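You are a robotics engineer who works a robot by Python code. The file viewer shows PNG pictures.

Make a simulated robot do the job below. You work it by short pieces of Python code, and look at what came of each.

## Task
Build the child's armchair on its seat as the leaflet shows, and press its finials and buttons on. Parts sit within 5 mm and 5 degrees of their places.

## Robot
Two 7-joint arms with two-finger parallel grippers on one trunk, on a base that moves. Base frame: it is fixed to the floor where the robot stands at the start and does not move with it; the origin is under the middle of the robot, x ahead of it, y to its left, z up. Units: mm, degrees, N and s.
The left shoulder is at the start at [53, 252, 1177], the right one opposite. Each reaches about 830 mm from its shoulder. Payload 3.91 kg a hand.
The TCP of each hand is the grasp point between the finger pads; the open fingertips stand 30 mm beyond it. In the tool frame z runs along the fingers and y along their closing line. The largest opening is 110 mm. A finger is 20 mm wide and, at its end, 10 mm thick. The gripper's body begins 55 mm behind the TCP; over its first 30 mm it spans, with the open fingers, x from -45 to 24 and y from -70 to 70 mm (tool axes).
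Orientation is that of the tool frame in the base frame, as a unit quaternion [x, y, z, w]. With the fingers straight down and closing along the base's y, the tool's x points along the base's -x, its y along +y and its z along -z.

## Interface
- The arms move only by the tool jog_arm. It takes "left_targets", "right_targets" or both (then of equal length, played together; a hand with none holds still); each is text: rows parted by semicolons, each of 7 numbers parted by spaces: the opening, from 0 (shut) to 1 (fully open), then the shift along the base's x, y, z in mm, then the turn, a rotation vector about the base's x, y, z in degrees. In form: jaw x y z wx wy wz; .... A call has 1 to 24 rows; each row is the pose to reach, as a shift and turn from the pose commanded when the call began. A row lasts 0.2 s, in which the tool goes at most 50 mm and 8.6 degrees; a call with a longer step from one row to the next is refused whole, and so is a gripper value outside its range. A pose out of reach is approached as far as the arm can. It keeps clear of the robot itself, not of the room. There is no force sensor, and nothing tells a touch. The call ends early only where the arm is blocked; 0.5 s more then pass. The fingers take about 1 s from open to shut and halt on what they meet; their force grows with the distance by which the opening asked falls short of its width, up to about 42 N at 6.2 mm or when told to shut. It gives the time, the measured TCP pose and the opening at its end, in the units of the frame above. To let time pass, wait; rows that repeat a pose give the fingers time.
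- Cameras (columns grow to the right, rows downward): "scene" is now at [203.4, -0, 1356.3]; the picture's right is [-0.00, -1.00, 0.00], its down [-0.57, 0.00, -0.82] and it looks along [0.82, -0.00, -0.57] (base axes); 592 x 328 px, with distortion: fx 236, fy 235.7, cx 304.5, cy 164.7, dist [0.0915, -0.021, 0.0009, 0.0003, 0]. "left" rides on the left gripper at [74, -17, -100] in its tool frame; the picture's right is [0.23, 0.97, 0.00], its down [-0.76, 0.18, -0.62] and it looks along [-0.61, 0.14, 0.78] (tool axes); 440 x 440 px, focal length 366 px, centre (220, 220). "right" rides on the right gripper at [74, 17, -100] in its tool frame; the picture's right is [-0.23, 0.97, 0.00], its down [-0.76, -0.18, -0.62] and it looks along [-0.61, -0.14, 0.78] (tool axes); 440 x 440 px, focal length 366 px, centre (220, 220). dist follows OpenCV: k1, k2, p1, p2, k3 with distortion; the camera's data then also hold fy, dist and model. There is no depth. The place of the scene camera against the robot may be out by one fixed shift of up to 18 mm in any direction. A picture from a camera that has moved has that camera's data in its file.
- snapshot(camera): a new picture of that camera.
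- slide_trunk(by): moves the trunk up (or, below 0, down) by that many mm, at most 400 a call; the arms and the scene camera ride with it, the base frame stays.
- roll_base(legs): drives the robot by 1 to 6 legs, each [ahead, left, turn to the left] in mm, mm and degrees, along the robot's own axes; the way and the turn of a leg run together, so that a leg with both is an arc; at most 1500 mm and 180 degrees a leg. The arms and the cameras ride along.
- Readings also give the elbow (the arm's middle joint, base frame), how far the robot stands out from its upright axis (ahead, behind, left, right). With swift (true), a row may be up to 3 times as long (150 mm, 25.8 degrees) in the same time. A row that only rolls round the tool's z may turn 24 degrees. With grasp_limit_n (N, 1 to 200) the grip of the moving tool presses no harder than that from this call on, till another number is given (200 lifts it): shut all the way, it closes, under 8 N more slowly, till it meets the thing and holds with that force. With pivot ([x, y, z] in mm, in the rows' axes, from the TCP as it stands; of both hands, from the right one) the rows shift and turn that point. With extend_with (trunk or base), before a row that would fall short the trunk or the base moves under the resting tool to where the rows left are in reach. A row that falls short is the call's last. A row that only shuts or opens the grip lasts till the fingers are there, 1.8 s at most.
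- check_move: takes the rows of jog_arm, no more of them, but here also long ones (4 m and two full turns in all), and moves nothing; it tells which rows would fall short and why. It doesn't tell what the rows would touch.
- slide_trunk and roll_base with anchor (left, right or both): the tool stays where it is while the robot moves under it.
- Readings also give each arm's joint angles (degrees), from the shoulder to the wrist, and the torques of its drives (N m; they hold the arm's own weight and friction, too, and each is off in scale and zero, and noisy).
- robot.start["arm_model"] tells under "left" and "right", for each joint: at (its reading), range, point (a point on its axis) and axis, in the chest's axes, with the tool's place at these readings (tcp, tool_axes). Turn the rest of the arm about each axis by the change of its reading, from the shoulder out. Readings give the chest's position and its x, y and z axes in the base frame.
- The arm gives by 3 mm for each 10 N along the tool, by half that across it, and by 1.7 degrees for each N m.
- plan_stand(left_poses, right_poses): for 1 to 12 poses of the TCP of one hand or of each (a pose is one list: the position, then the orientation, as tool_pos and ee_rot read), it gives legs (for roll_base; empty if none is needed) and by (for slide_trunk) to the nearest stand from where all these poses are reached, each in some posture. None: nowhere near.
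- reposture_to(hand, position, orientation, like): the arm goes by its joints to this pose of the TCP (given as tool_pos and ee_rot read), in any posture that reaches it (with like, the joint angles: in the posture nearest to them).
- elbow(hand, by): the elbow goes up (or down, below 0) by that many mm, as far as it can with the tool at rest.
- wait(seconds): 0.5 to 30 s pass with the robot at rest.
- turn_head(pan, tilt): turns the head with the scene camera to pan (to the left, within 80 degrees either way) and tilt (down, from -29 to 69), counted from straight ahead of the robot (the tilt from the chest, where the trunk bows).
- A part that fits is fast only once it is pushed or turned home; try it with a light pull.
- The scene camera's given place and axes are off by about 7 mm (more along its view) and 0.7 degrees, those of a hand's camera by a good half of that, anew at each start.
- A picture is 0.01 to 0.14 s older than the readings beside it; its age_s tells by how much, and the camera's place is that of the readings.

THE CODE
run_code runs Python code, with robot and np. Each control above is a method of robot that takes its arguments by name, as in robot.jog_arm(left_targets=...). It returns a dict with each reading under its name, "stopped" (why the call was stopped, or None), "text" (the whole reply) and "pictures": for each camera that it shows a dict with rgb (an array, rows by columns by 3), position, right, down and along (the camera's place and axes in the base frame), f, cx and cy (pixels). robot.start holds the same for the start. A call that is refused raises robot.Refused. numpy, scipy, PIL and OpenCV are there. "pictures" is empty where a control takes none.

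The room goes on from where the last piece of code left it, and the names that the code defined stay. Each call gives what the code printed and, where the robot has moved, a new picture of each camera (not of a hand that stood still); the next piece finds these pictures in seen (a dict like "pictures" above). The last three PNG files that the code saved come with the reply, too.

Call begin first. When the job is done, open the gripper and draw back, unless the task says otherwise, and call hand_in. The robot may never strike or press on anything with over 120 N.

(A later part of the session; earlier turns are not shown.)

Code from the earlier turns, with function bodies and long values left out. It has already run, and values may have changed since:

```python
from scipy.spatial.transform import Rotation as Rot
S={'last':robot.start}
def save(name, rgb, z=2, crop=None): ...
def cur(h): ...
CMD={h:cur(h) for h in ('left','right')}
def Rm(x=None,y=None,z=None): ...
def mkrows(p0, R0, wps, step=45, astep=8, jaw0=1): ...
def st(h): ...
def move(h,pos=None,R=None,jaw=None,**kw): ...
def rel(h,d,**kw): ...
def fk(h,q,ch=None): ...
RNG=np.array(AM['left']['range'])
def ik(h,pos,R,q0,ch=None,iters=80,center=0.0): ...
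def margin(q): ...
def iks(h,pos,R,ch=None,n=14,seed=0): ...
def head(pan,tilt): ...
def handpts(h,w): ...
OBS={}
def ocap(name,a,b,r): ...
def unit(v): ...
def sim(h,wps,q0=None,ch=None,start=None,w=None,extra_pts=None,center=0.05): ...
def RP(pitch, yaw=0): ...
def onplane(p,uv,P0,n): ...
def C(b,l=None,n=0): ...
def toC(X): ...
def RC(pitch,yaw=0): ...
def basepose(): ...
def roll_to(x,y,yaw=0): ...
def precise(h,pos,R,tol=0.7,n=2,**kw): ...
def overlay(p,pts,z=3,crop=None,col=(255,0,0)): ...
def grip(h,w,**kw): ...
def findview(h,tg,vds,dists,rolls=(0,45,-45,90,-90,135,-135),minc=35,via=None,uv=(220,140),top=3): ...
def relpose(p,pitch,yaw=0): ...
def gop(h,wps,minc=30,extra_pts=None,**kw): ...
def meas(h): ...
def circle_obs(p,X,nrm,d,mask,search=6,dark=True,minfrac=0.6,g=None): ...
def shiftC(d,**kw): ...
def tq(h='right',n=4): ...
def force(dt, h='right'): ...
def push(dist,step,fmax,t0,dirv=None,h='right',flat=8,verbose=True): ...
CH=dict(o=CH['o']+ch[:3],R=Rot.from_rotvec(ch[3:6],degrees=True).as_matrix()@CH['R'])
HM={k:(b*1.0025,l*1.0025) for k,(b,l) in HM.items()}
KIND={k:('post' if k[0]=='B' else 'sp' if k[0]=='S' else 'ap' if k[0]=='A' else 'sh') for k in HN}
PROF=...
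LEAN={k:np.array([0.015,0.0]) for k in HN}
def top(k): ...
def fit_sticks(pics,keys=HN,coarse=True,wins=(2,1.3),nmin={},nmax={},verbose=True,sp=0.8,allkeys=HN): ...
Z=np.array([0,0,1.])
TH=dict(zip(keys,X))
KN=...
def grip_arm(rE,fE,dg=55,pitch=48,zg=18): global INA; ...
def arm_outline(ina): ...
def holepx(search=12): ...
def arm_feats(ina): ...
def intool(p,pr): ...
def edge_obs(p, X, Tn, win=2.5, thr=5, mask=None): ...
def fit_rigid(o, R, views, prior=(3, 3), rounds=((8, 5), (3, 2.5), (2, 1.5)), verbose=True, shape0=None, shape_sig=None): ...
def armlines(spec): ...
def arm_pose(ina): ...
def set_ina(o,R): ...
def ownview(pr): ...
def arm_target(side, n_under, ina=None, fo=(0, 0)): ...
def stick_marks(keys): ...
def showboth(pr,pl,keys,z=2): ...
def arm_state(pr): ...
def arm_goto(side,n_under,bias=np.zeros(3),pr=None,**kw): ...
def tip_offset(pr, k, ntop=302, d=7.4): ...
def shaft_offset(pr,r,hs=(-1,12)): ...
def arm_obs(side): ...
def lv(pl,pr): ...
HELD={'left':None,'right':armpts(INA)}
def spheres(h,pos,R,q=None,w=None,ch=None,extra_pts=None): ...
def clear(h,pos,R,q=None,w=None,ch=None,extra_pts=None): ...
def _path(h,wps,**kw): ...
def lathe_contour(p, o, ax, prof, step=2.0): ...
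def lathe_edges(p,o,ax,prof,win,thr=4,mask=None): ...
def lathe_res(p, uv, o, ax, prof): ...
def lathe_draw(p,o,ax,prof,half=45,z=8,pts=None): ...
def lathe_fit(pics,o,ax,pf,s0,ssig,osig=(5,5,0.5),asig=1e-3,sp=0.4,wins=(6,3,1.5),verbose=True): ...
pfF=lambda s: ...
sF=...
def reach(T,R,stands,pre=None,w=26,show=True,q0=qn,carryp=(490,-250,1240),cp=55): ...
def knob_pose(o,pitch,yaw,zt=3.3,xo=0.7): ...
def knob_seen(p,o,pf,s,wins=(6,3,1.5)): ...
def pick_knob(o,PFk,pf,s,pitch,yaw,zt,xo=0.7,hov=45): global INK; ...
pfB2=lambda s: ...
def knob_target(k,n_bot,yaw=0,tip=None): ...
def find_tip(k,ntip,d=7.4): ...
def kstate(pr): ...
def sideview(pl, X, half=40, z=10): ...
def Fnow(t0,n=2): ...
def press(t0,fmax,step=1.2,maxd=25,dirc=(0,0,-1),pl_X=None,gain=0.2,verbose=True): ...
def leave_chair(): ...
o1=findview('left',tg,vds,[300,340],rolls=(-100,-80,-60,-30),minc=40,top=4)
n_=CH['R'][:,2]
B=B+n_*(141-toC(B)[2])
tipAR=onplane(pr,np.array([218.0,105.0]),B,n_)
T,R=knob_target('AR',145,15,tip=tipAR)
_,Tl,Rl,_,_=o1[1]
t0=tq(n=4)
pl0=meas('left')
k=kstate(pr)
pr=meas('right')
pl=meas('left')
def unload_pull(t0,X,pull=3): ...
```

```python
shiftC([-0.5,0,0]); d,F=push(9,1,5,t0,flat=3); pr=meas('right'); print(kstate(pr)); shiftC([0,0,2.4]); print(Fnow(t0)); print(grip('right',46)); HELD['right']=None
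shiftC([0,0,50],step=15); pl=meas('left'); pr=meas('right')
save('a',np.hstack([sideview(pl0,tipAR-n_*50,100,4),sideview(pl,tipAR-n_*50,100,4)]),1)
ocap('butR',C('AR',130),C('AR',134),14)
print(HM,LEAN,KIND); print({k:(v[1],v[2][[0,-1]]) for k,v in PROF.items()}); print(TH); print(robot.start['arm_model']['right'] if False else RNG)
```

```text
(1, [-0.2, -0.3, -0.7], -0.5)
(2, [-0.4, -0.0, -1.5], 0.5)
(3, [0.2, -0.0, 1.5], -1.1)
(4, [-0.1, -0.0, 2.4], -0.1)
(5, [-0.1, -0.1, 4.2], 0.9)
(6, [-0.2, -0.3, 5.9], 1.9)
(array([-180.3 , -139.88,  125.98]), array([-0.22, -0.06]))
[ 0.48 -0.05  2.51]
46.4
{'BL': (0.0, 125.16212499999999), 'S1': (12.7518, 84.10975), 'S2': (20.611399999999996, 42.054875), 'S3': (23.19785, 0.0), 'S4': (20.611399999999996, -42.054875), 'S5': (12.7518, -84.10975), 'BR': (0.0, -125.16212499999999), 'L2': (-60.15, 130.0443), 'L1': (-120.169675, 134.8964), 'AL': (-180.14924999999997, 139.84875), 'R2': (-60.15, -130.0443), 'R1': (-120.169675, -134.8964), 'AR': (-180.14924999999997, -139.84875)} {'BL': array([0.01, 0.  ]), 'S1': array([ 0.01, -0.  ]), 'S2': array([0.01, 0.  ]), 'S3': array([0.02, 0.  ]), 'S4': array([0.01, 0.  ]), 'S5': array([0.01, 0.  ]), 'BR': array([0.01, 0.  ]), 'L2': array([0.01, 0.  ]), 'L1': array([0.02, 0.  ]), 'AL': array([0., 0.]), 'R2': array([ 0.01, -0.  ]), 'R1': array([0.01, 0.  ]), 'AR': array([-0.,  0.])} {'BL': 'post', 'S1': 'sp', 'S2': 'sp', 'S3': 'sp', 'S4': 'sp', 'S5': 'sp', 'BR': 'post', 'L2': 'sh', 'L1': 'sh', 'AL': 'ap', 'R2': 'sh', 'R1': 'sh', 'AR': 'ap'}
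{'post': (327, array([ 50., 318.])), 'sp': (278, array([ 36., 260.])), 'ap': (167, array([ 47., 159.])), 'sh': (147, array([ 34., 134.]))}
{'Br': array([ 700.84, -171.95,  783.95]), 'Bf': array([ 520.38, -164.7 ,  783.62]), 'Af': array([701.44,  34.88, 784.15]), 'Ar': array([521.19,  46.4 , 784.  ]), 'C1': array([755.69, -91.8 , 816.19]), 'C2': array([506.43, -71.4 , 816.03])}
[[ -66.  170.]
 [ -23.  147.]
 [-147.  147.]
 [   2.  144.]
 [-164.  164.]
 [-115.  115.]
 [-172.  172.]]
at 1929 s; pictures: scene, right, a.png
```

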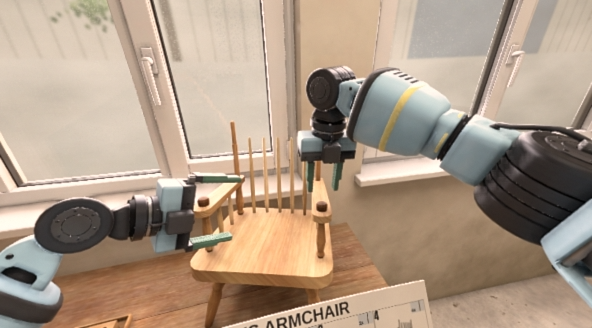

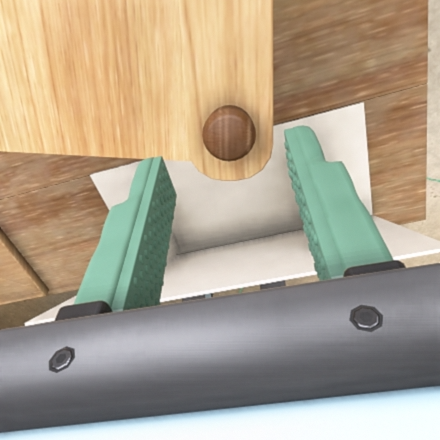

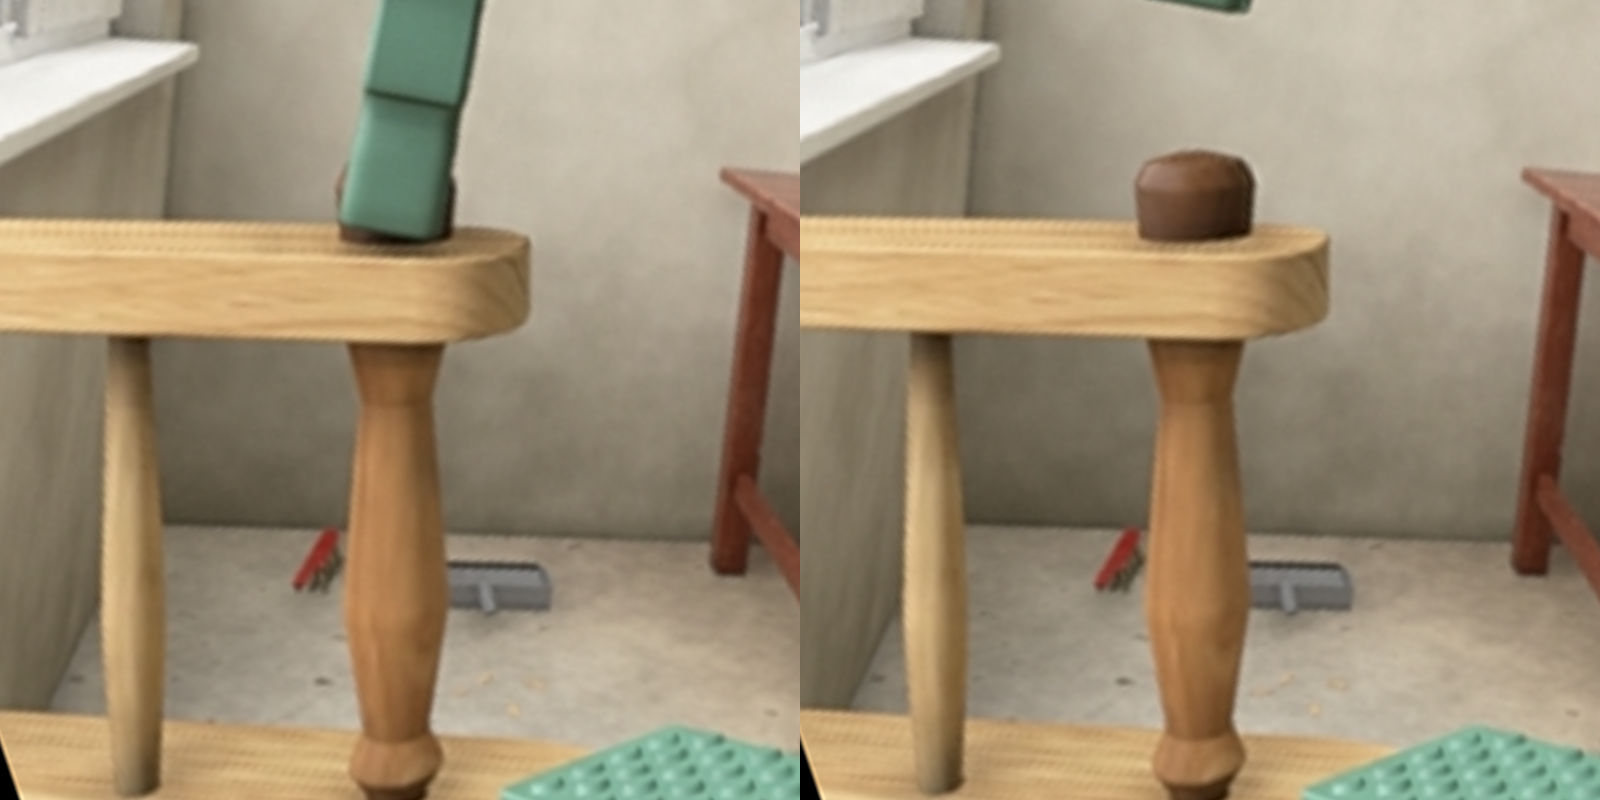

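```python
for pitch in (55,45):
    R=RC(pitch,90); T=C(27,0,353); print(pitch,T)
    try:
        r=robot.plan_stand(right_poses=[[*map(float,T),*map(float,R.as_quat())]]); print(r['text'][:600])
    except Exception as e: print(e)
print({k:v for k,v in S['last'].items() if k not in ('pictures','text')})
print(OBS['table'],OBS['wall'],OBS['sill'],OBS['leaf'])
p_,R_,pts,axs=fk('right',S['last']['right_joint angles']); print(np.linalg.norm(pts[3]-pts[1]),np.linalg.norm(pts[5]-pts[3]),np.linalg.norm(p_-pts[5]),pts)
```

```text
55 [ 973.84 -655.6  1287.03]
legs: [[600.0, -750.0, 0.0], [0.0, 0.0, 90.0]]
by: 0.0
45 [ 973.84 -655.6  1287.03]
legs: [[450.0, -750.0, 0.0], [0.0, 0.0, 90.0]]
by: 0.0
{'stopped': None, 'time_s': 1929.4, 'left_tool_pos': [703.2, -481.7, 1137.4], 'left_ee_rot': [0.79, 0.18, 0.075, 0.581], 'left_width': 109.9, 'left_joint angles': [78.6, 24.6, -44.3, 88.5, 85.7, -50.4, -110.1], 'left_joint torques': [18.46, -0.99, 7.95, 3.5, 0.34, 0.99, -0.11], 'left_elbow': [436.0, -122.0, 1067.5], 'right_tool_pos': [709.9, -698.7, 1165.2], 'right_ee_rot': [0.997, -0.067, 0.04, -0.013], 'right_width': 46.4, 'right_joint angles': [119.8, 20.7, -82.6, 55.3, 90.9, -100.7, -140.3], 'right_joint torques': [18.67, -0.3, 8.83, 0.9, 0.18, 0.16, 0.06], 'right_elbow': [428.6, -836.5, 1273.8], 'trunk travel left (down, up)': [-462.0, 52.0], 'robot x, y, heading': [91.8, -474.6, -3.2], 'stands out': [719.0, 280.0, 452.0, 414.0], 'chest position': [115.6, -475.4, 1213.4], 'chest axes': [[0.9466, -0.0519, -0.3182], [0.0548, 0.9985, 0.0], [0.3177, -0.0174, 0.948]], 'head pan, tilt': [-14.9, 25.0]}
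('box', array([ 709.66, -220.69,  380.  ]), array([[ 1.  , -0.06,  0.  ],
       [ 0.06,  1.  , -0.  ],
       [ 0.  ,  0.  ,  1.  ]]), array([345., 700., 380.])) ('box', array([1574.93, -819.65, 1500.  ]), array([[ 1.  , -0.06,  0.  ],
       [ 0.06,  1.  , -0.  ],
       [ 0.  ,  0.  ,  1.  ]]), array([ 500., 3000., 1500.])) ('box', array([1115.81, -791.19,  930.  ]), array([[ 1.  , -0.06,  0.  ],
       [ 0.06,  1.  , -0.  ],
       [ 0.  ,  0.  ,  1.  ]]), array([ 100., 3000.,   20.])) ('box', array([ 452.5, -614. ,  890. ]), array([[-0.06, -1.  ,  0.  ],
       [ 0.51, -0.03,  0.86],
       [-0.86,  0.05,  0.51]]), array([216., 155.,   4.]))
334.1254826740952 308.73292068316556 189.98079048692227 [[ 124.56 -658.16 1207.04]
 [ 120.72 -728.06 1207.04]
 [ 210.27 -768.28 1225.2 ]
 [ 430.19 -835.02 1273.58]
 [ 526.07 -809.63 1300.72]
 [ 696.13 -701.51 1355.85]
 [ 700.57 -700.22 1300.99]]
at 1929 s; pictures: scene
```

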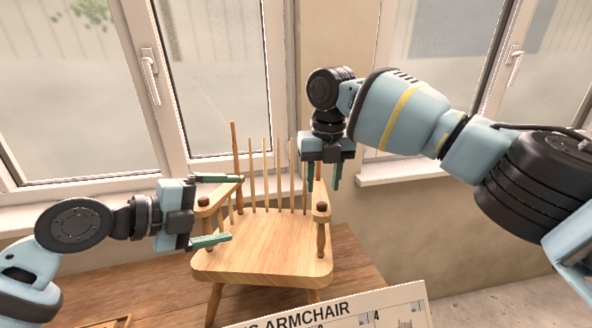

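```python
RCR=349.2
def arcb(l): return 23.2-RCR+np.sqrt(RCR**2-np.asarray(l,float)**2)
def gripL(l0=-28,pitch=52,n=48):
    yaw=90-np.degrees(np.arcsin(-(l0+8)/RCR)); return np.array([arcb(l0),l0,n]),RP(pitch,yaw)
def gripR(l0=21,cam=1,depth=16):
    a=np.arcsin(l0/RCR); z=np.array([np.cos(a),np.sin(a),0]); x=cam*np.array([-np.sin(a),np.cos(a),0])
    return np.array([arcb(l0),l0,25])-z*depth,Rm(x=x,z=z)
RCH=Rot.from_matrix(CH['R'])
def chest_at(x,y,yaw,hi=True):
    Rz=Rot.from_euler('z',yaw,degrees=True); c,b=(([24,0,1213],18.5) if hi else ([33,0,1186],22.4))
    return np.array([x,y,0])+Rz.apply(c), (Rz*Rot.from_euler('y',b,degrees=True)).as_matrix()
for cam in (1,-1):
    t,Rg=gripR(21*cam,cam)
    for nu in (310,237):
        T=C(3.5,0,nu)+RCH.apply(t); R=RCH*Rg; print('cam',cam,nu,T)
        for st_ in [(102,-400,0),(102,-400,15),(102,-300,10),(102,-480,10)]:
            ch=chest_at(*st_); qs=iks('right',T,R,ch); qs=sorted(qs,key=lambda q:-margin(q))[:2]
            print('   ',st_,[(np.round(q).tolist(),round(margin(q)),round(fk('right',q,ch)[2][3][2])) for q in qs])
```

```text
cam 1 310 [ 964.33 -629.87 1270.96]
    (102, -400, 0) []
    (102, -400, 15) [([89.0, 7.0, 6.0, 59.0, -35.0, -50.0, 114.0], 30, 1122), ([93.0, -6.0, 31.0, 59.0, 130.0, 40.0, -81.0], 17, 1141)]
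    (102, -300, 10) [([92.0, 11.0, 6.0, 51.0, -26.0, -43.0, 109.0], 34, 1143), ([94.0, 4.0, 22.0, 51.0, -34.0, -39.0, 99.0], 27, 1149)]
    (102, -480, 10) [([98.0, -3.0, -6.0, 39.0, -45.0, -49.0, 134.0], 20, 1173), ([125.0, 12.0, -119.0, 39.0, -144.0, 52.0, -2.0], 20, 1288)]
cam 1 237 [ 957.14 -626.8  1198.38]
    (102, -400, 0) [([115.0, 1.0, -122.0, 22.0, -144.0, 37.0, 0.0], 20, 1229), ([99.0, -7.0, -4.0, 22.0, -55.0, -33.0, 147.0], 16, 1182)]
    (102, -400, 15) [([79.0, 4.0, 9.0, 64.0, -39.0, -46.0, 116.0], 27, 1070), ([81.0, -4.0, 23.0, 64.0, 135.0, 40.0, -73.0], 19, 1079)]
    (102, -300, 10) [([82.0, 8.0, 12.0, 57.0, -29.0, -39.0, 108.0], 31, 1088), ([86.0, -2.0, 33.0, 57.0, 144.0, 32.0, -88.0], 20, 1105)]
    (102, -480, 10) [([87.0, -4.0, -3.0, 47.0, -50.0, -46.0, 136.0], 19, 1113), ([87.0, -9.0, 9.0, 47.0, 122.0, 42.0, -49.0], 14, 1115)]
cam -1 310 [ 948.81 -666.82 1270.93]
    (102, -400, 0) [([112.0, -4.0, -20.0, 10.0, -43.0, -39.0, -29.0], 8, 1253), ([112.0, -6.0, -4.0, 9.0, -58.0, -37.0, -29.0], 7, 1257)]
    (102, -400, 15) [([93.0, 29.0, -35.0, 62.0, -15.0, -65.0, -39.0], 50, 1148), ([101.0, 36.0, -57.0, 62.0, -2.0, -67.0, -27.0], 48, 1186)]
    (102, -300, 10) [([102.0, 36.0, -55.0, 53.0, 1.0, -54.0, -32.0], 51, 1193), ([96.0, 31.0, -36.0, 53.0, -9.0, -54.0, -42.0], 51, 1165)]
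    (102, -480, 10) [([106.0, 16.0, -61.0, 46.0, -7.0, -65.0, -24.0], 39, 1206), ([97.0, 7.0, -26.0, 46.0, -33.0, -61.0, -39.0], 30, 1165)]
cam -1 237 [ 941.62 -663.75 1198.35]
    (102, -400, 0) [([103.0, 7.0, -64.0, 32.0, -10.0, -50.0, -17.0], 30, 1186), ([99.0, 5.0, -47.0, 32.0, -22.0, -49.0, -23.0], 28, 1172)]
    (102, -400, 15) [([81.0, 27.0, -27.0, 67.0, -23.0, -63.0, -37.0], 50, 1089), ([93.0, 38.0, -57.0, 67.0, -7.0, -67.0, -20.0], 48, 1147)]
    (102, -300, 10) [([94.0, 39.0, -56.0, 60.0, -4.0, -54.0, -23.0], 58, 1153), ([84.0, 29.0, -28.0, 59.0, -17.0, -52.0, -39.0], 52, 1107)]
    (102, -480, 10) [([98.0, 19.0, -60.0, 52.0, -12.0, -67.0, -18.0], 42, 1159), ([92.0, 14.0, -44.0, 52.0, -23.0, -65.0, -26.0], 37, 1133)]
at 1929 s; pictures: none, as the robot has not moved
```

```python
tL,RL=gripL(); tR,RR=gripR(21,-1)
ch0=chest_at(0,0,0,hi=False); res=[]
qL0=np.array([75,30,-70,105,60,-50,20.]); qR0=np.array([85,50,-70,115,40,-50,-90.])
for P in ([520,0,1100],[560,0,1100],[520,-60,1100],[560,60,1100],[520,0,1180]):
  for beta in (0,20,40):
    for bp in (0,20):
      for phi in (-60,-80,-100,-120):
        Rc=Rot.from_euler('z',beta,degrees=True)*Rot.from_euler('y',bp,degrees=True)*Rot.from_euler('x',phi,degrees=True)
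        o=np.array(P)-Rc.apply([23,0,25])
        qL,e1,e2=ik('left',o+Rc.apply(tL),Rc*RL,qL0,ch0,iters=40,center=0.1); qR,e3,e4=ik('right',o+Rc.apply(tR),Rc*RR,qR0,ch0,iters=40,center=0.1)
        if e1+e2+e3+e4<1: res.append((min(margin(qL),margin(qR)),P,beta,bp,phi,np.round(qL),np.round(qR)))
res.sort(key=lambda a:-a[0])
for r in res[:12]: print(r)
A,ra=handpts('left',23)[:,:3],handpts('left',23)[:,3]; B,rb=handpts('right',66)[:,:3],handpts('right',66)[:,3]
print('gap',(np.linalg.norm((tL+RL.apply(A))[:,None]-(tR+RR.apply(B))[None],axis=2)-ra[:,None]-rb[None]).min())
```

```text
(31.645964293031298, [560, 60, 1100], 20, 0, -80, array([105.,  36., -63.,  98.,  91., -71., -11.]), array([ 87.,  16., -80., 112., -15., -73., -93.]))
(31.645748258615015, [560, 60, 1100], 20, 20, -80, array([103.,  31., -59.,  84., 106., -79., -13.]), array([102.,  16., -83., 112.,  18., -80., -93.]))
(31.44208078907539, [560, 60, 1100], 20, 20, -100, array([ 88.,  38., -49.,  96., 104., -61., -13.]), array([ 108.,   16.,  -89.,  113.,   21.,  -78., -107.]))
(31.441229473065775, [560, 60, 1100], 20, 0, -100, array([ 91.,  43., -55., 105.,  93., -52., -18.]), array([  94.,   17.,  -87.,  113.,  -13.,  -75., -106.]))
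(31.3243552326646, [560, 60, 1100], 20, 20, -120, array([ 73.,  41., -42., 104., 105., -41., -20.]), array([ 116.,   17.,  -96.,  113.,   23.,  -77., -120.]))
(31.2030087319921, [560, 60, 1100], 20, 0, -120, array([ 75.,  44., -47., 107., 103., -34., -35.]), array([ 101.,   17.,  -94.,  113.,  -10.,  -78., -118.]))
(31.005371216181246, [560, 60, 1100], 40, 20, -100, array([ 88.,  43., -53., 112.,  77., -51.,  22.]), array([ 111.,   26.,  -91.,  113.,   28.,  -51., -119.]))
(30.855976572158866, [560, 60, 1100], 40, 20, -80, array([101.,  36., -59.,  98.,  91., -71.,  14.]), array([ 103.,   26.,  -83.,  113.,   29.,  -54., -107.]))
(30.827289849300556, [560, 60, 1100], 40, 0, -80, array([106.,  36., -65., 107.,  75., -73.,  18.]), array([ 88.,  26., -78., 113.,  -6., -44., -96.]))
(29.341195328531057, [560, 60, 1100], 20, 0, -60, array([118.,  26., -75.,  86.,  95., -86., -11.]), array([ 82.,  14., -75., 112., -16., -70., -79.]))
(29.080241637693007, [560, 60, 1100], 40, 0, -60, array([119.,  26., -76.,  91.,  88., -86.,  13.]), array([ 82.,  24., -72., 113.,  -3., -43., -85.]))
(28.084892025856902, [560, 60, 1100], 40, 20, -60, array([114.,  26., -70.,  79., 102., -87.,   7.]), array([ 97.,  24., -76., 113.,  29., -56., -94.]))
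gap 26.511028618211775
at 1929 s; pictures: none, as the robot has not moved
```

```python
tg=C(12,0,225); BK=['BL','S1','S2','S3','S4','S5','BR']; pics=[]
print(gop('left',[(CMD['left'][0]+[-70,130,50],CMD['left'][1])],minc=40))
print(gop('right',[(CMD['right'][0]+[-50,0,50],CMD['right'][1])],minc=30))
for az in (15,-22):
    o1=findview('right',tg,[[np.cos(np.radians(az)),np.sin(np.radians(az)),e] for e in (-0.3,-0.45)],[400,440],rolls=(0,20,-20),minc=40,top=1)
    if o1 and gop('right',[(o1[0][1],o1[0][2])],minc=40): pics.append(meas('right'))
print(gop('right',[relpose([480,-300,1250],45)],minc=30))
o1=findview('left',tg,[[np.cos(np.radians(az)),np.sin(np.radians(az)),e] for az in (-70,-62) for e in (-0.1,-0.25)],[400,440],rolls=(-100,-80,-60,-30),minc=40,top=1)
if o1 and gop('left',[(o1[0][1],o1[0][2])],minc=40): pics.append(meas('left'))
LEAN0={k:v.copy() for k,v in LEAN.items()}
pp=fit_sticks(pics,keys=BK,coarse=False,wins=(3,2,1.3),nmin={k:135 for k in BK},allkeys=BK)
save('a',np.hstack([overlay(p,[top(k) for k in BK],2)[:600] for p in pp[:2]]),1); save('b',overlay(pp[-1],[top(k) for k in BK],2)[:600],1)
```

```text
True
True
[ 684. -709. 1218.] (array([ 0.97,  0.26, -0.3 ]), 400, 0) {'err': 0.0, 'margin': 14, 'q': array([ 97.,  54., -79., 119., -13., -52., -88.]), 'near': {'armR': 87, 'butR': 93, 'AR': 98, 'leaf': 116}}
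[ 694. -545. 1218.] (array([ 0.93, -0.37, -0.3 ]), 400, -20) {'err': 0.0, 'margin': 14, 'q': array([ 102.,   11.,  -85.,   97.,  -17., -101., -115.]), 'near': {'other': 65, 'armR': 87, 'leaf': 88, 'butR': 92}}
True
[ 818. -356. 1202.] (array([ 0.34, -0.94, -0.1 ]), 440, -100) {'err': 0.0, 'margin': 41, 'q': array([ 87.,  29., -41.,  75.,  75., -47., -99.]), 'near': {'armL': 57, 'butL': 65, 'AL': 70, 'ALv': 88}}
BL top off [2.49 1.  ] deg [0.45 0.18] sd [0.48 0.33] [12 18 12]
S1 top off [3.28 0.17] deg [0.71 0.04] sd [0.42 0.28] [ 4  4 13]
S2 top off [4.13 0.66] deg [0.89 0.14] sd [0.42 0.29] [11  3  7]
S3 top off [5.63 0.55] deg [1.22 0.12] sd [0.41 0.3 ] [12  5 11]
S4 top off [3.83 0.02] deg [0.83 0.  ] sd [0.44 0.33] [12 12 10]
S5 top off [4.97 0.71] deg [1.07 0.15] sd [0.64 0.66] [ 0  2 10]
BR top off [ 3.86 -0.39] deg [ 0.7  -0.07] sd [0.49 0.37] [ 4  8 17]
cam shifts [[0.5, 0.2, -0.0], [-1.0, -0.1, 0.1], [0.6, 0.3, -0.1]] mad 0.1
at 1942 s; pictures: scene, right, left, a.png, b.png
```

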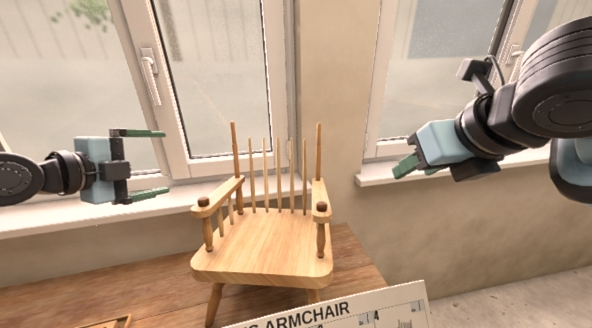

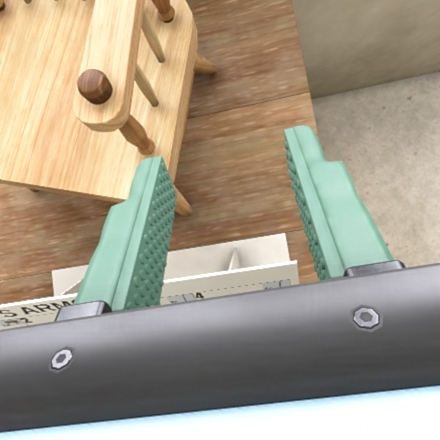

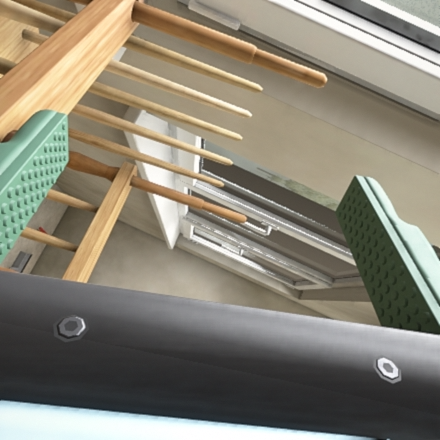

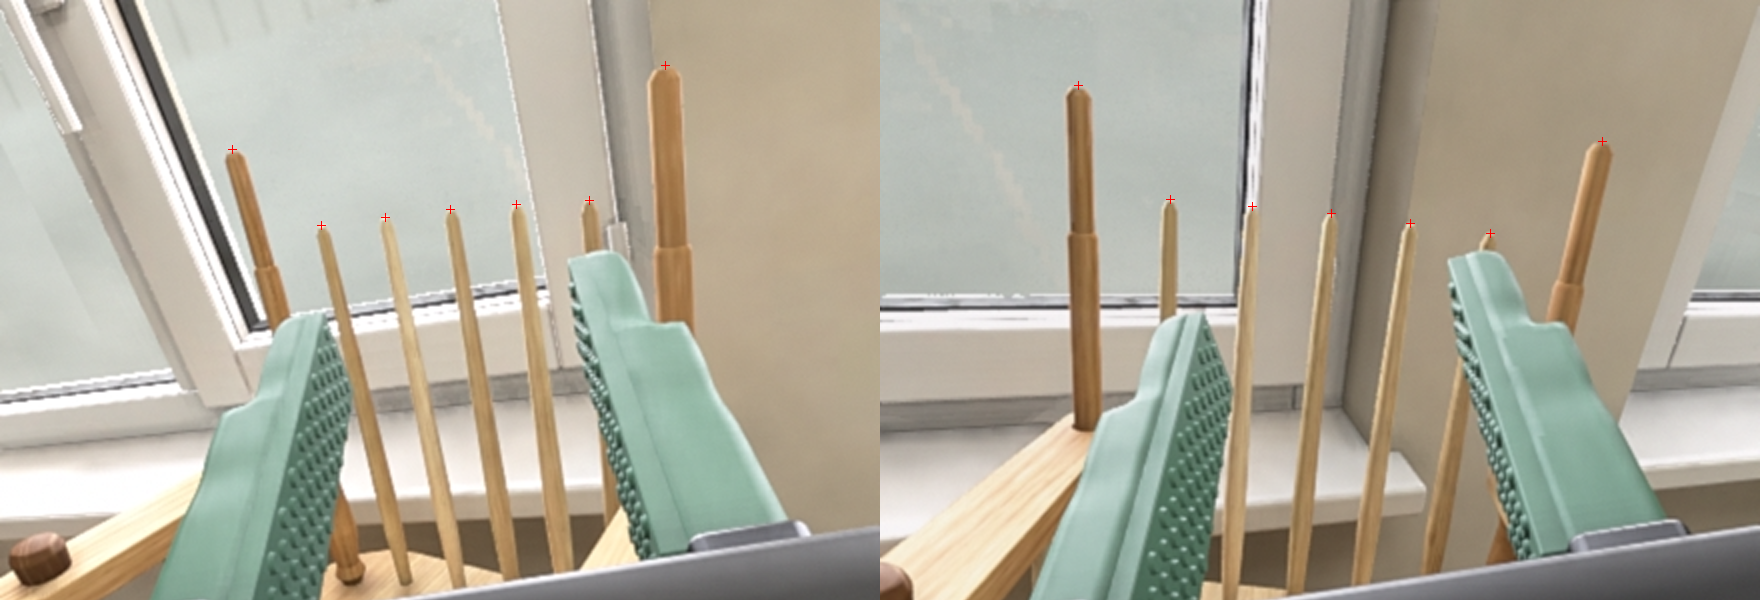

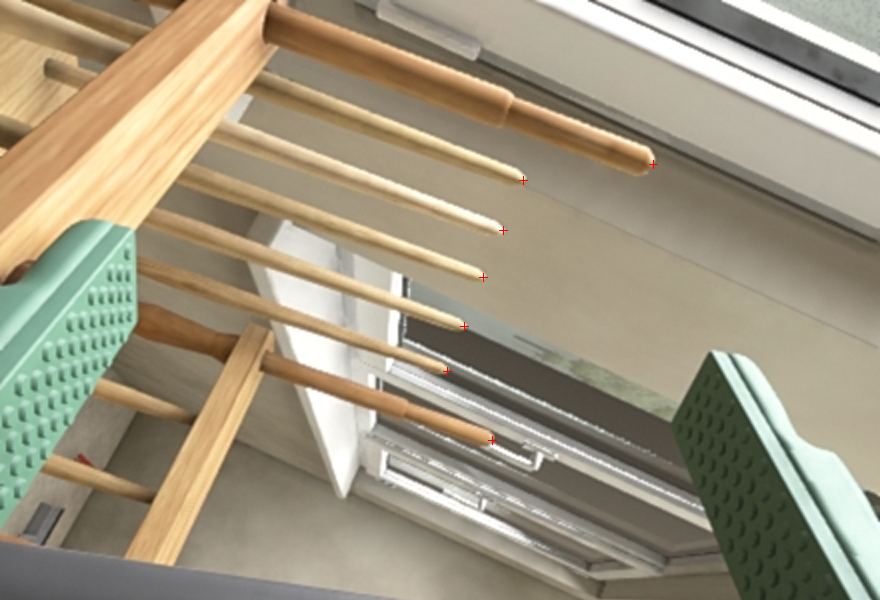

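```python
print(gop('left',[(CMD['left'][0]+[-120,110,20],CMD['left'][1]),relpose([450,290,1170],45)],minc=40))
roll_to(100,-250,-5); head(10,50); st('left'); st('right')
def crest_frame(c1,c2,n=Z):
    R=Rm(y=unit(c1-c2),z=n) if False else Rot.from_matrix(np.c_[np.cross(unit(c1-c2),n),unit(c1-c2-n*((c1-c2)@n)),n]); return (c1+c2)/2-n*50,R
oc,Rcr=crest_frame(TH['C1'],TH['C2']); print(oc,Rcr.as_euler('xyz',degrees=True))
tg=oc+[0,0,50]; ps=[]
for vd in ([0.1,0,-1],[0.2,-0.5,-1]):
    o1=findview('left',tg,[vd],[400,360],rolls=(0,-30,-60,-90,30),minc=30,top=1,uv=(220,130))
    if o1 and gop('left',[(o1[0][1],o1[0][2])],minc=30): ps.append(meas('left'))
save('a',np.hstack([overlay(p,[TH['C1'],TH['C2']],2)[:600] for p in ps]),1)
```

```text
True
base [102.6, -250.1, -4.6] None []
left pos [ 574.7   -0.7 1171.1] cmd [ 574.9   -0.8 1171. ] angerr [0. 0. 0.] w 109.9 q [90.6, 65.7, -47.3, 136.5, 62.6, -93.7, -119.5]
right pos [ 554.4 -590.3 1249.2] cmd [ 554.5 -590.5 1249.1] angerr [0. 0. 0.] w 46.4 q [99.7, 57.1, -42.7, 123.6, 67.0, -102.8, -127.7]
[631.06 -81.6  766.11] [  0.     0.   -94.68]
[ 576.  -88. 1091.] (array([ 0.1,  0. , -1. ]), 400, 0) {'err': 0.0, 'margin': 9, 'q': array([ 106.,   46.,  -77.,  128.,   64., -102.,  -98.]), 'near': {'crest1': 244, 'crest2': 244, 'crest0': 249, 'crest3': 252}}
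[ 566.    8. 1029.] (array([ 0.2, -0.5, -1. ]), 360, -90) {'err': 0.0, 'margin': 11, 'q': array([ 91.,  74., -75., 133.,  62., -70., -84.]), 'near': {'crest0': 201, 'crest1': 206, 'tray': 213, 'crest2': 214}}
at 1953 s; pictures: scene, right, left, a.png
```

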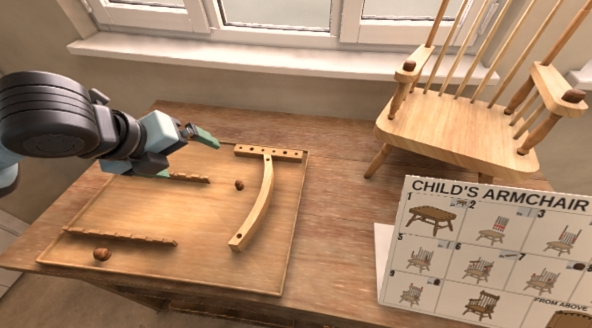

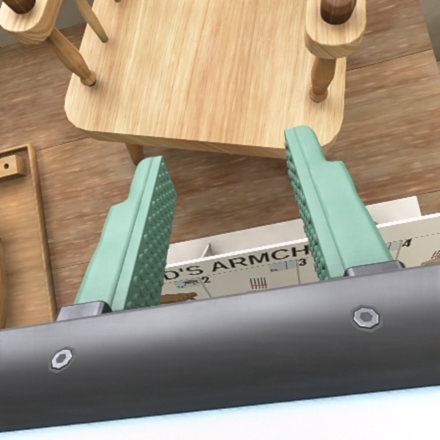

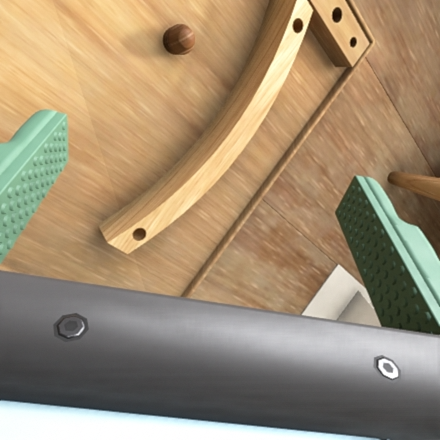

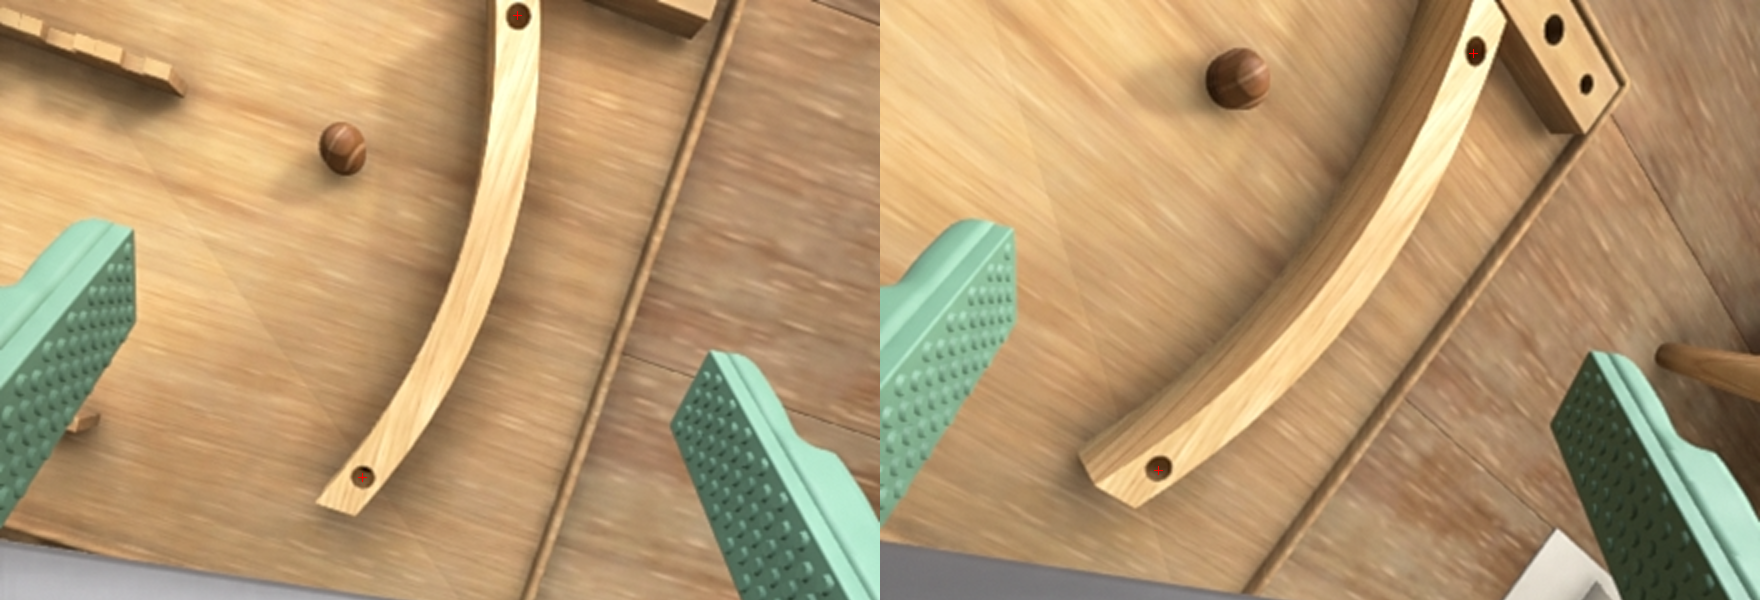

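```python
def crest_pt(sh,l,side,h):
    # sh=[sagitta, half thickness, height]; side -1 front (hollow), +1 back; h 0 underside, 1 top
    Rr=(125.16**2+sh[0]**2)/(2*sh[0]); a=np.arcsin(np.asarray(l,float)/Rr); r=Rr+side*sh[1]
    return np.stack([sh[0]-Rr+r*np.cos(a),r*np.sin(a),np.full_like(a,50+(h-1)*sh[2] if TOPREF else h*sh[2])],-1),np.stack([-np.sin(a),np.cos(a),0*a],-1)
TOPREF=True
def crestlines(spec):
    def fn(sh):
        o=[crest_pt(sh,ls,side,h) for side,h,ls in spec]; return np.concatenate([a for a,b in o]),np.concatenate([b for a,b in o])
    return fn
ls=np.arange(-135,130,6.)
circT=[([0,125.16,50],Z,13.2),([0,-125.16,50],Z,13.2)]
views=[dict(p=ps[0],circles=circT,lines=crestlines([(1,1,ls),(-1,1,ls[ls<60])]),sp=0.5),dict(p=ps[1],circles=circT,lines=crestlines([(1,1,ls),(-1,1,ls),(-1,0,ls)]),sp=0.5)]
oc,Rcr,off,SHC=fit_rigid(oc,Rcr,views,prior=(2,0.3),shape0=[23.2,11.5,50],shape_sig=np.array([1,1,1.]),rounds=((6,3),(3,2),(2,1.5)))
print(oc,Rcr.as_euler('xyz',degrees=True))
for p in ps: print([circle_obs(p,oc+Rcr.apply(c[0]),Z,13.2,p['mask']) for c in circT])
oF2,_,_,cf,EF=lathe_fit(ps,[678.9,-15.9,766.3],Z,pfF,sF,np.full(10,0.02),wins=(5,3,1.5)); KN['fin2']=oF2
P_=crestlines([(1,1,ls),(-1,1,ls),(-1,0,ls)])(SHC)[0]
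save('a',overlay(ps[1],oc+Rcr.apply(P_),3,(80,0,380,290)),1)
T=oc+Rcr.apply(tL); R=Rcr*RL; print(T); grip('left',46)
print(sim('left',[(T+[0,0,120],R),(T+[0,0,40],R)])); print(sim('left',[(T+[0,0,120],R),(T,R)]))
```

```text
obs [(2, 77), (2, 129)] mad 0.41 move [ 0.55 -0.08 -0.19] [-0.01 -0.08 -0.1 ] sd [0.36 0.41 0.43 0.24 0.1  0.04] off [[0.6, 0.0, 0.4], [-0.6, -0.0, -0.4]] shape [22.88 11.41 49.26]
[631.61 -81.68 765.92] [  0.08  -0.01 -94.78]
[(array([258.69,   7.71]), 0.8333333333333334, np.float64(-0.37488886548205014)), (array([181.01, 238.23]), 1.0, np.float64(-0.24498518984949974))]
[(array([297.45,  25.21]), 1.0, np.float64(-0.38037767675691125)), (array([138.96, 233.9 ]), 1.0, np.float64(-0.2060355972092153))]
o [679.55 -15.99 766.19] ax [-0.  0.  1.] shape [12.01  4.96  8.21 10.46 17.72 12.96 30.5   7.97 34.51  2.26] n [36, 46] mad 0.32 sd [0.32 0.3  0.45 0.   0.  ] off [[0.7, -0.0, 0.2], [-0.7, 0.0, -0.2]]
[ 601.8  -101.33  813.89]
{'err': 0.0, 'margin': 11, 'q': array([  74.,   47.,  -88.,  116.,   21.,  -69., -101.]), 'near': {'crest1': 17, 'crest2': 17, 'crest3': 34, 'crest0': 51}}
{'err': 0.0, 'margin': 11, 'q': array([  70.,   45.,  -88.,  111.,   17.,  -65., -100.]), 'near': {'crest1': 8, 'crest2': 8, 'crest0': 16, 'tray': 21}}
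at 1955 s; pictures: scene, left, a.png
```

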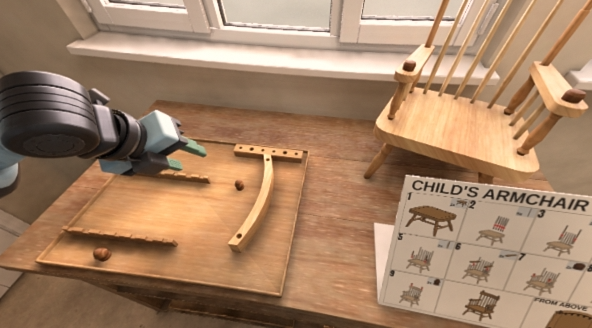

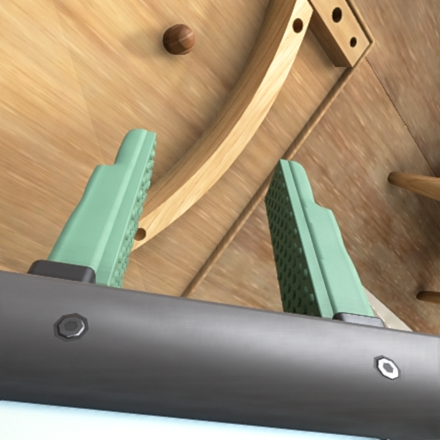

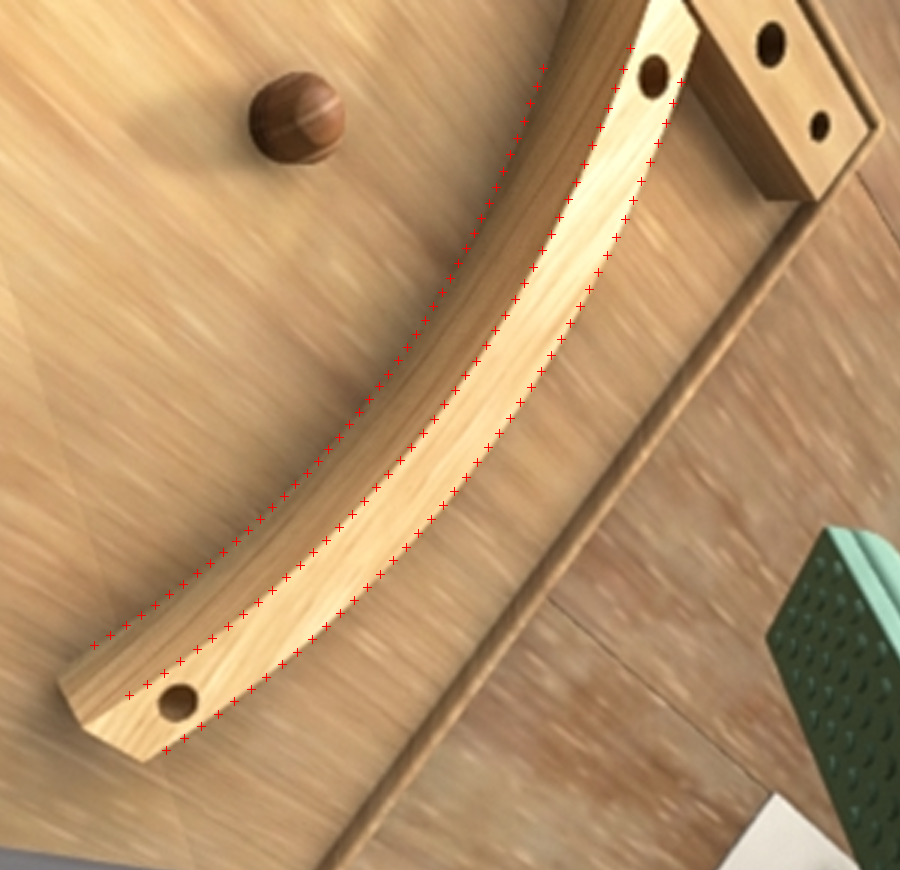

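```python
ok=gop('left',[(T+[0,0,120],R),(T+[0,0,40],R)],minc=12,step=30)
p=precise('left',T+[0,0,40],R); t0=tq('left',2)
rel('left',T+[0,0,40]-p['Tm']+[0,0,-40],step=10,quiet=True); p=meas('left'); print('F',force(tq('left',2)-t0,'left'),p['Tm']-T)
INL=(p['R'].inv().apply(oc-p['Tm']),p['R'].inv()*Rcr)
print('width',grip('left',0)); p1=meas('left')
rel('left',[0,0,8],step=3,quiet=True); rel('left',[0,0,25],step=8,quiet=True); p2=meas('left'); print(p2['w'])
def crest_in(p,IN): return p['Tm']+p['R'].apply(IN[0]),p['R']*IN[1]
def crest_marks(p,IN,spec): 
    o,R_=crest_in(p,IN); return o+R_.apply(crestlines(spec)(SHC)[0])
sp_=[(1,1,np.arange(-60,80,10.)),(-1,1,np.arange(-60,80,10.))]
save('a',np.hstack([overlay(q,crest_marks(q,INL,sp_),2)[:620] for q in (p,p2)]),1)
```

```text
F [ 2.45 -0.71 -2.21] [ 1.32 -0.23 -0.8 ]
width 24.0
24.0
at 1967 s; pictures: scene, left, a.png
```

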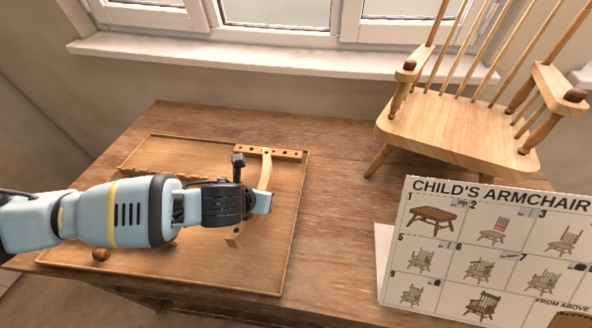

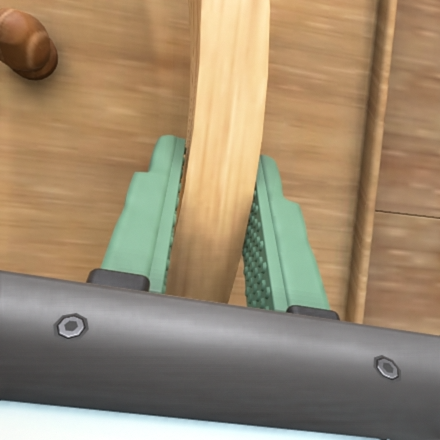

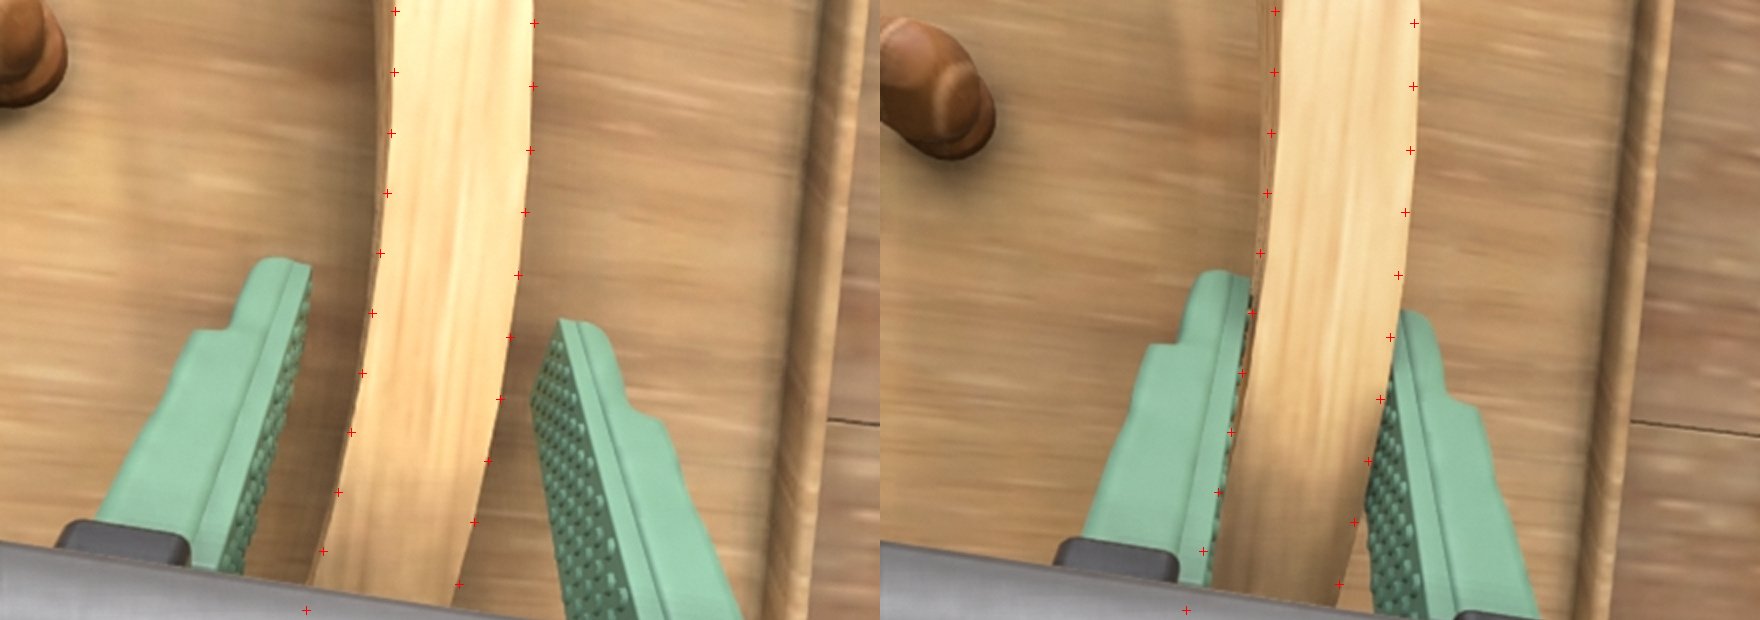

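```python
def crestpts(IN,skip=None):
    P=[[*(IN[0]+IN[1].apply([arcb(l),l,n])),12.5] for l in np.linspace(-143,143,15) for n in (12,38)]
    return np.array(P)
HELD['left']=crestpts(INL)
rel('left',[0,0,190],step=20,quiet=True)
for k in [k for k in OBS if k.startswith('crest')]: OBS.pop(k)
roll_to(90,0,0); head(5,30); b=basepose(); print(b)
Rz=Rot.from_euler('z',b[2],degrees=True); Pw=np.array([b[0],b[1],0])+Rz.apply([560,60,1100])
RcH=Rz*Rot.from_euler('z',20,degrees=True)*Rot.from_euler('x',-90,degrees=True); oH=Pw-RcH.apply([23,0,25])
RLh=RcH*INL[1].inv(); TLh=oH-RLh.apply(INL[0]); print(TLh,np.degrees((RLh*CMD['left'][1].inv()).magnitude()),(RLh*CMD['left'][1].inv()).as_rotvec(degrees=True))
def selfgap(h,wps,pts):
    q=np.array(S['last'][h+'_joint angles']); m=1e9
    for p,R,_ in mkrows(*CMD[h],[(a[0],a[1],0) for a in wps],30,6):
        q,_,_=ik(h,p,R,q,iters=12,center=0.05); P=fk(h,q)[2]; t=np.linspace(0,1,10)[:,None]; A=np.r_[P[1]+(P[3]-P[1])*t,P[3]+(P[5]-P[3])*t]
        m=min(m,np.linalg.norm((p+R.apply(pts[:,:3]))[:,None]-A[None],axis=2).min()-70-12)
    return round(m)
wL=[(np.array([TLh[0],TLh[1]+60,1080]),CMD['left'][1]),(TLh,RLh)]
print(sim('left',wL,extra_pts=HELD['left']),selfgap('left',wL,HELD['left']))
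```

```text
base [90.4, 1.2, 0.0] None []
[90.4   1.3  -0.09]
[ 642.18   81.   1126.67] 131.93764278984182 [-83.98  58.36  83.37]
{'err': 0.0, 'margin': 20, 'q': array([ 94.,  40., -63., 100.,  92., -58., -17.]), 'near': {'fin2': 156, 'tray': 164, 'table': 170, 'fin1': 201}} 73
at 1974 s; pictures: scene, right, left
```

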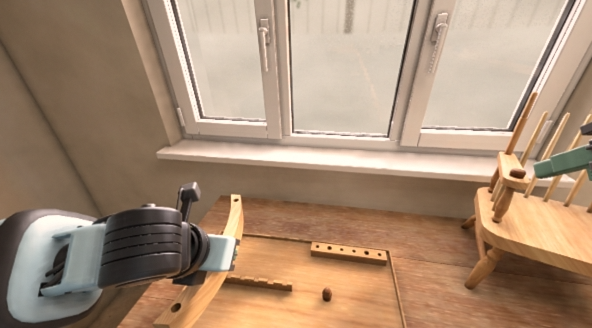

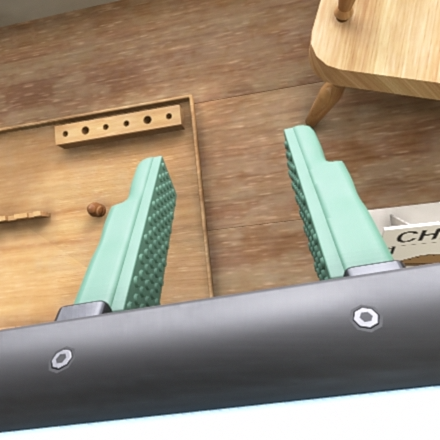

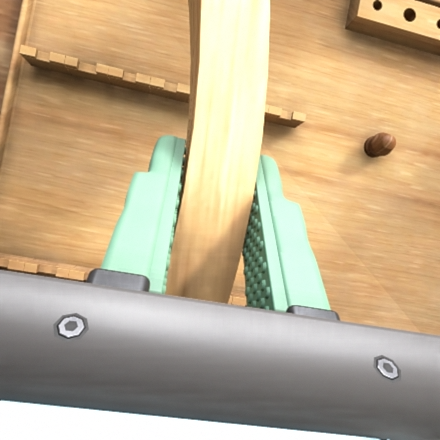

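```python
print(gop('left',wL,extra_pts=HELD['left'],minc=60,step=25,astep=5)); pL=meas('left'); st('left'); print(pL['w'])
oH,RcH=crest_in(pL,INL); tg=oH+RcH.apply([12,0,0]); grip('right',100)
o1=findview('right',tg,[[np.cos(np.radians(a)),np.sin(np.radians(a)),e] for a in (90,75,60) for e in (0,-0.15)],[370],rolls=(60,90,-90,-60,120,-120),minc=50,top=4,uv=(220,140))
```

```text
True
left pos [ 643.5   82.8 1125.9] cmd [ 642.18   81.   1126.67] angerr [ 0.01 -0.37  0.03] w 23.3 q [78.1, 29.7, -38.8, 100.0, 78.9, -75.0, -19.2]
23.3
[ 626. -207. 1142.] (array([ 0.  ,  1.  , -0.15]), 370, 90) {'err': 0.0, 'margin': 18, 'q': array([  64.,   55.,  -34.,  106.,  111.,  -46., -132.]), 'near': {'leaf': 93, 'armL': 146, 'butL': 160, 'AL': 167}}
[ 632. -211. 1116.] (array([0., 1., 0.]), 370, 120) {'err': 0.0, 'margin': 17, 'q': array([  68.,   53.,  -38.,   99.,  117.,  -54., -110.]), 'near': {'leaf': 75, 'armL': 129, 'seat': 133, 'butL': 146}}
[ 569. -198. 1116.] (array([0.26, 0.97, 0.  ]), 370, 120) {'err': 0.0, 'margin': 17, 'q': array([ 70.,  71., -51., 124.,  95., -27., -77.]), 'near': {'leaf': 74, 'seat': 202, 'other': 213, 'armL': 218}}
[ 632. -206. 1153.] (array([ 0.  ,  1.  , -0.15]), 370, 120) {'err': 0.0, 'margin': 16, 'q': array([  80.,   55.,  -46.,  100.,  112.,  -58., -102.]), 'near': {'leaf': 117, 'armL': 145, 'butL': 159, 'AL': 166}}
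at 1983 s; pictures: scene, right, left
```

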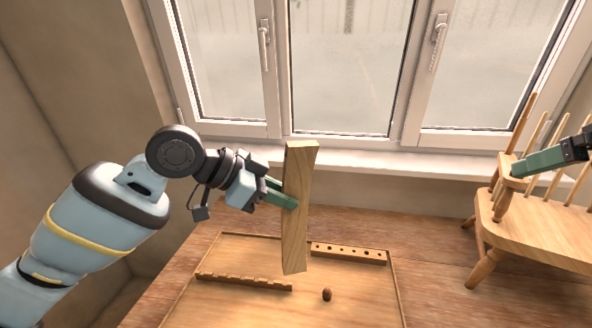

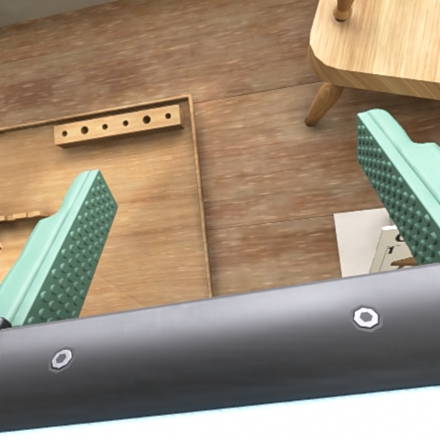

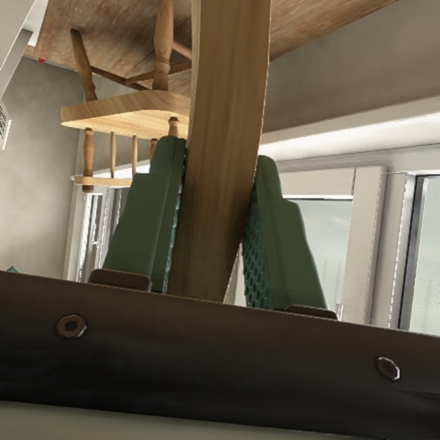

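```python
_,T,R,_,_=o1[0]; print(gop('right',[(T,R)],minc=50)); pu=meas('right')
HB=[np.array([HM[k][0],HM[k][1],0]) for k in BK]
save('a',overlay(pu,[oH+RcH.apply(x) for x in HB]+list(oH+RcH.apply(crestlines([(1,0,ls[::2]),(-1,0,ls[::2]),(-1,1,ls[::2])])(SHC)[0])),3)[:900],1)
```

```text
True
at 1986 s; pictures: scene, right, a.png
```

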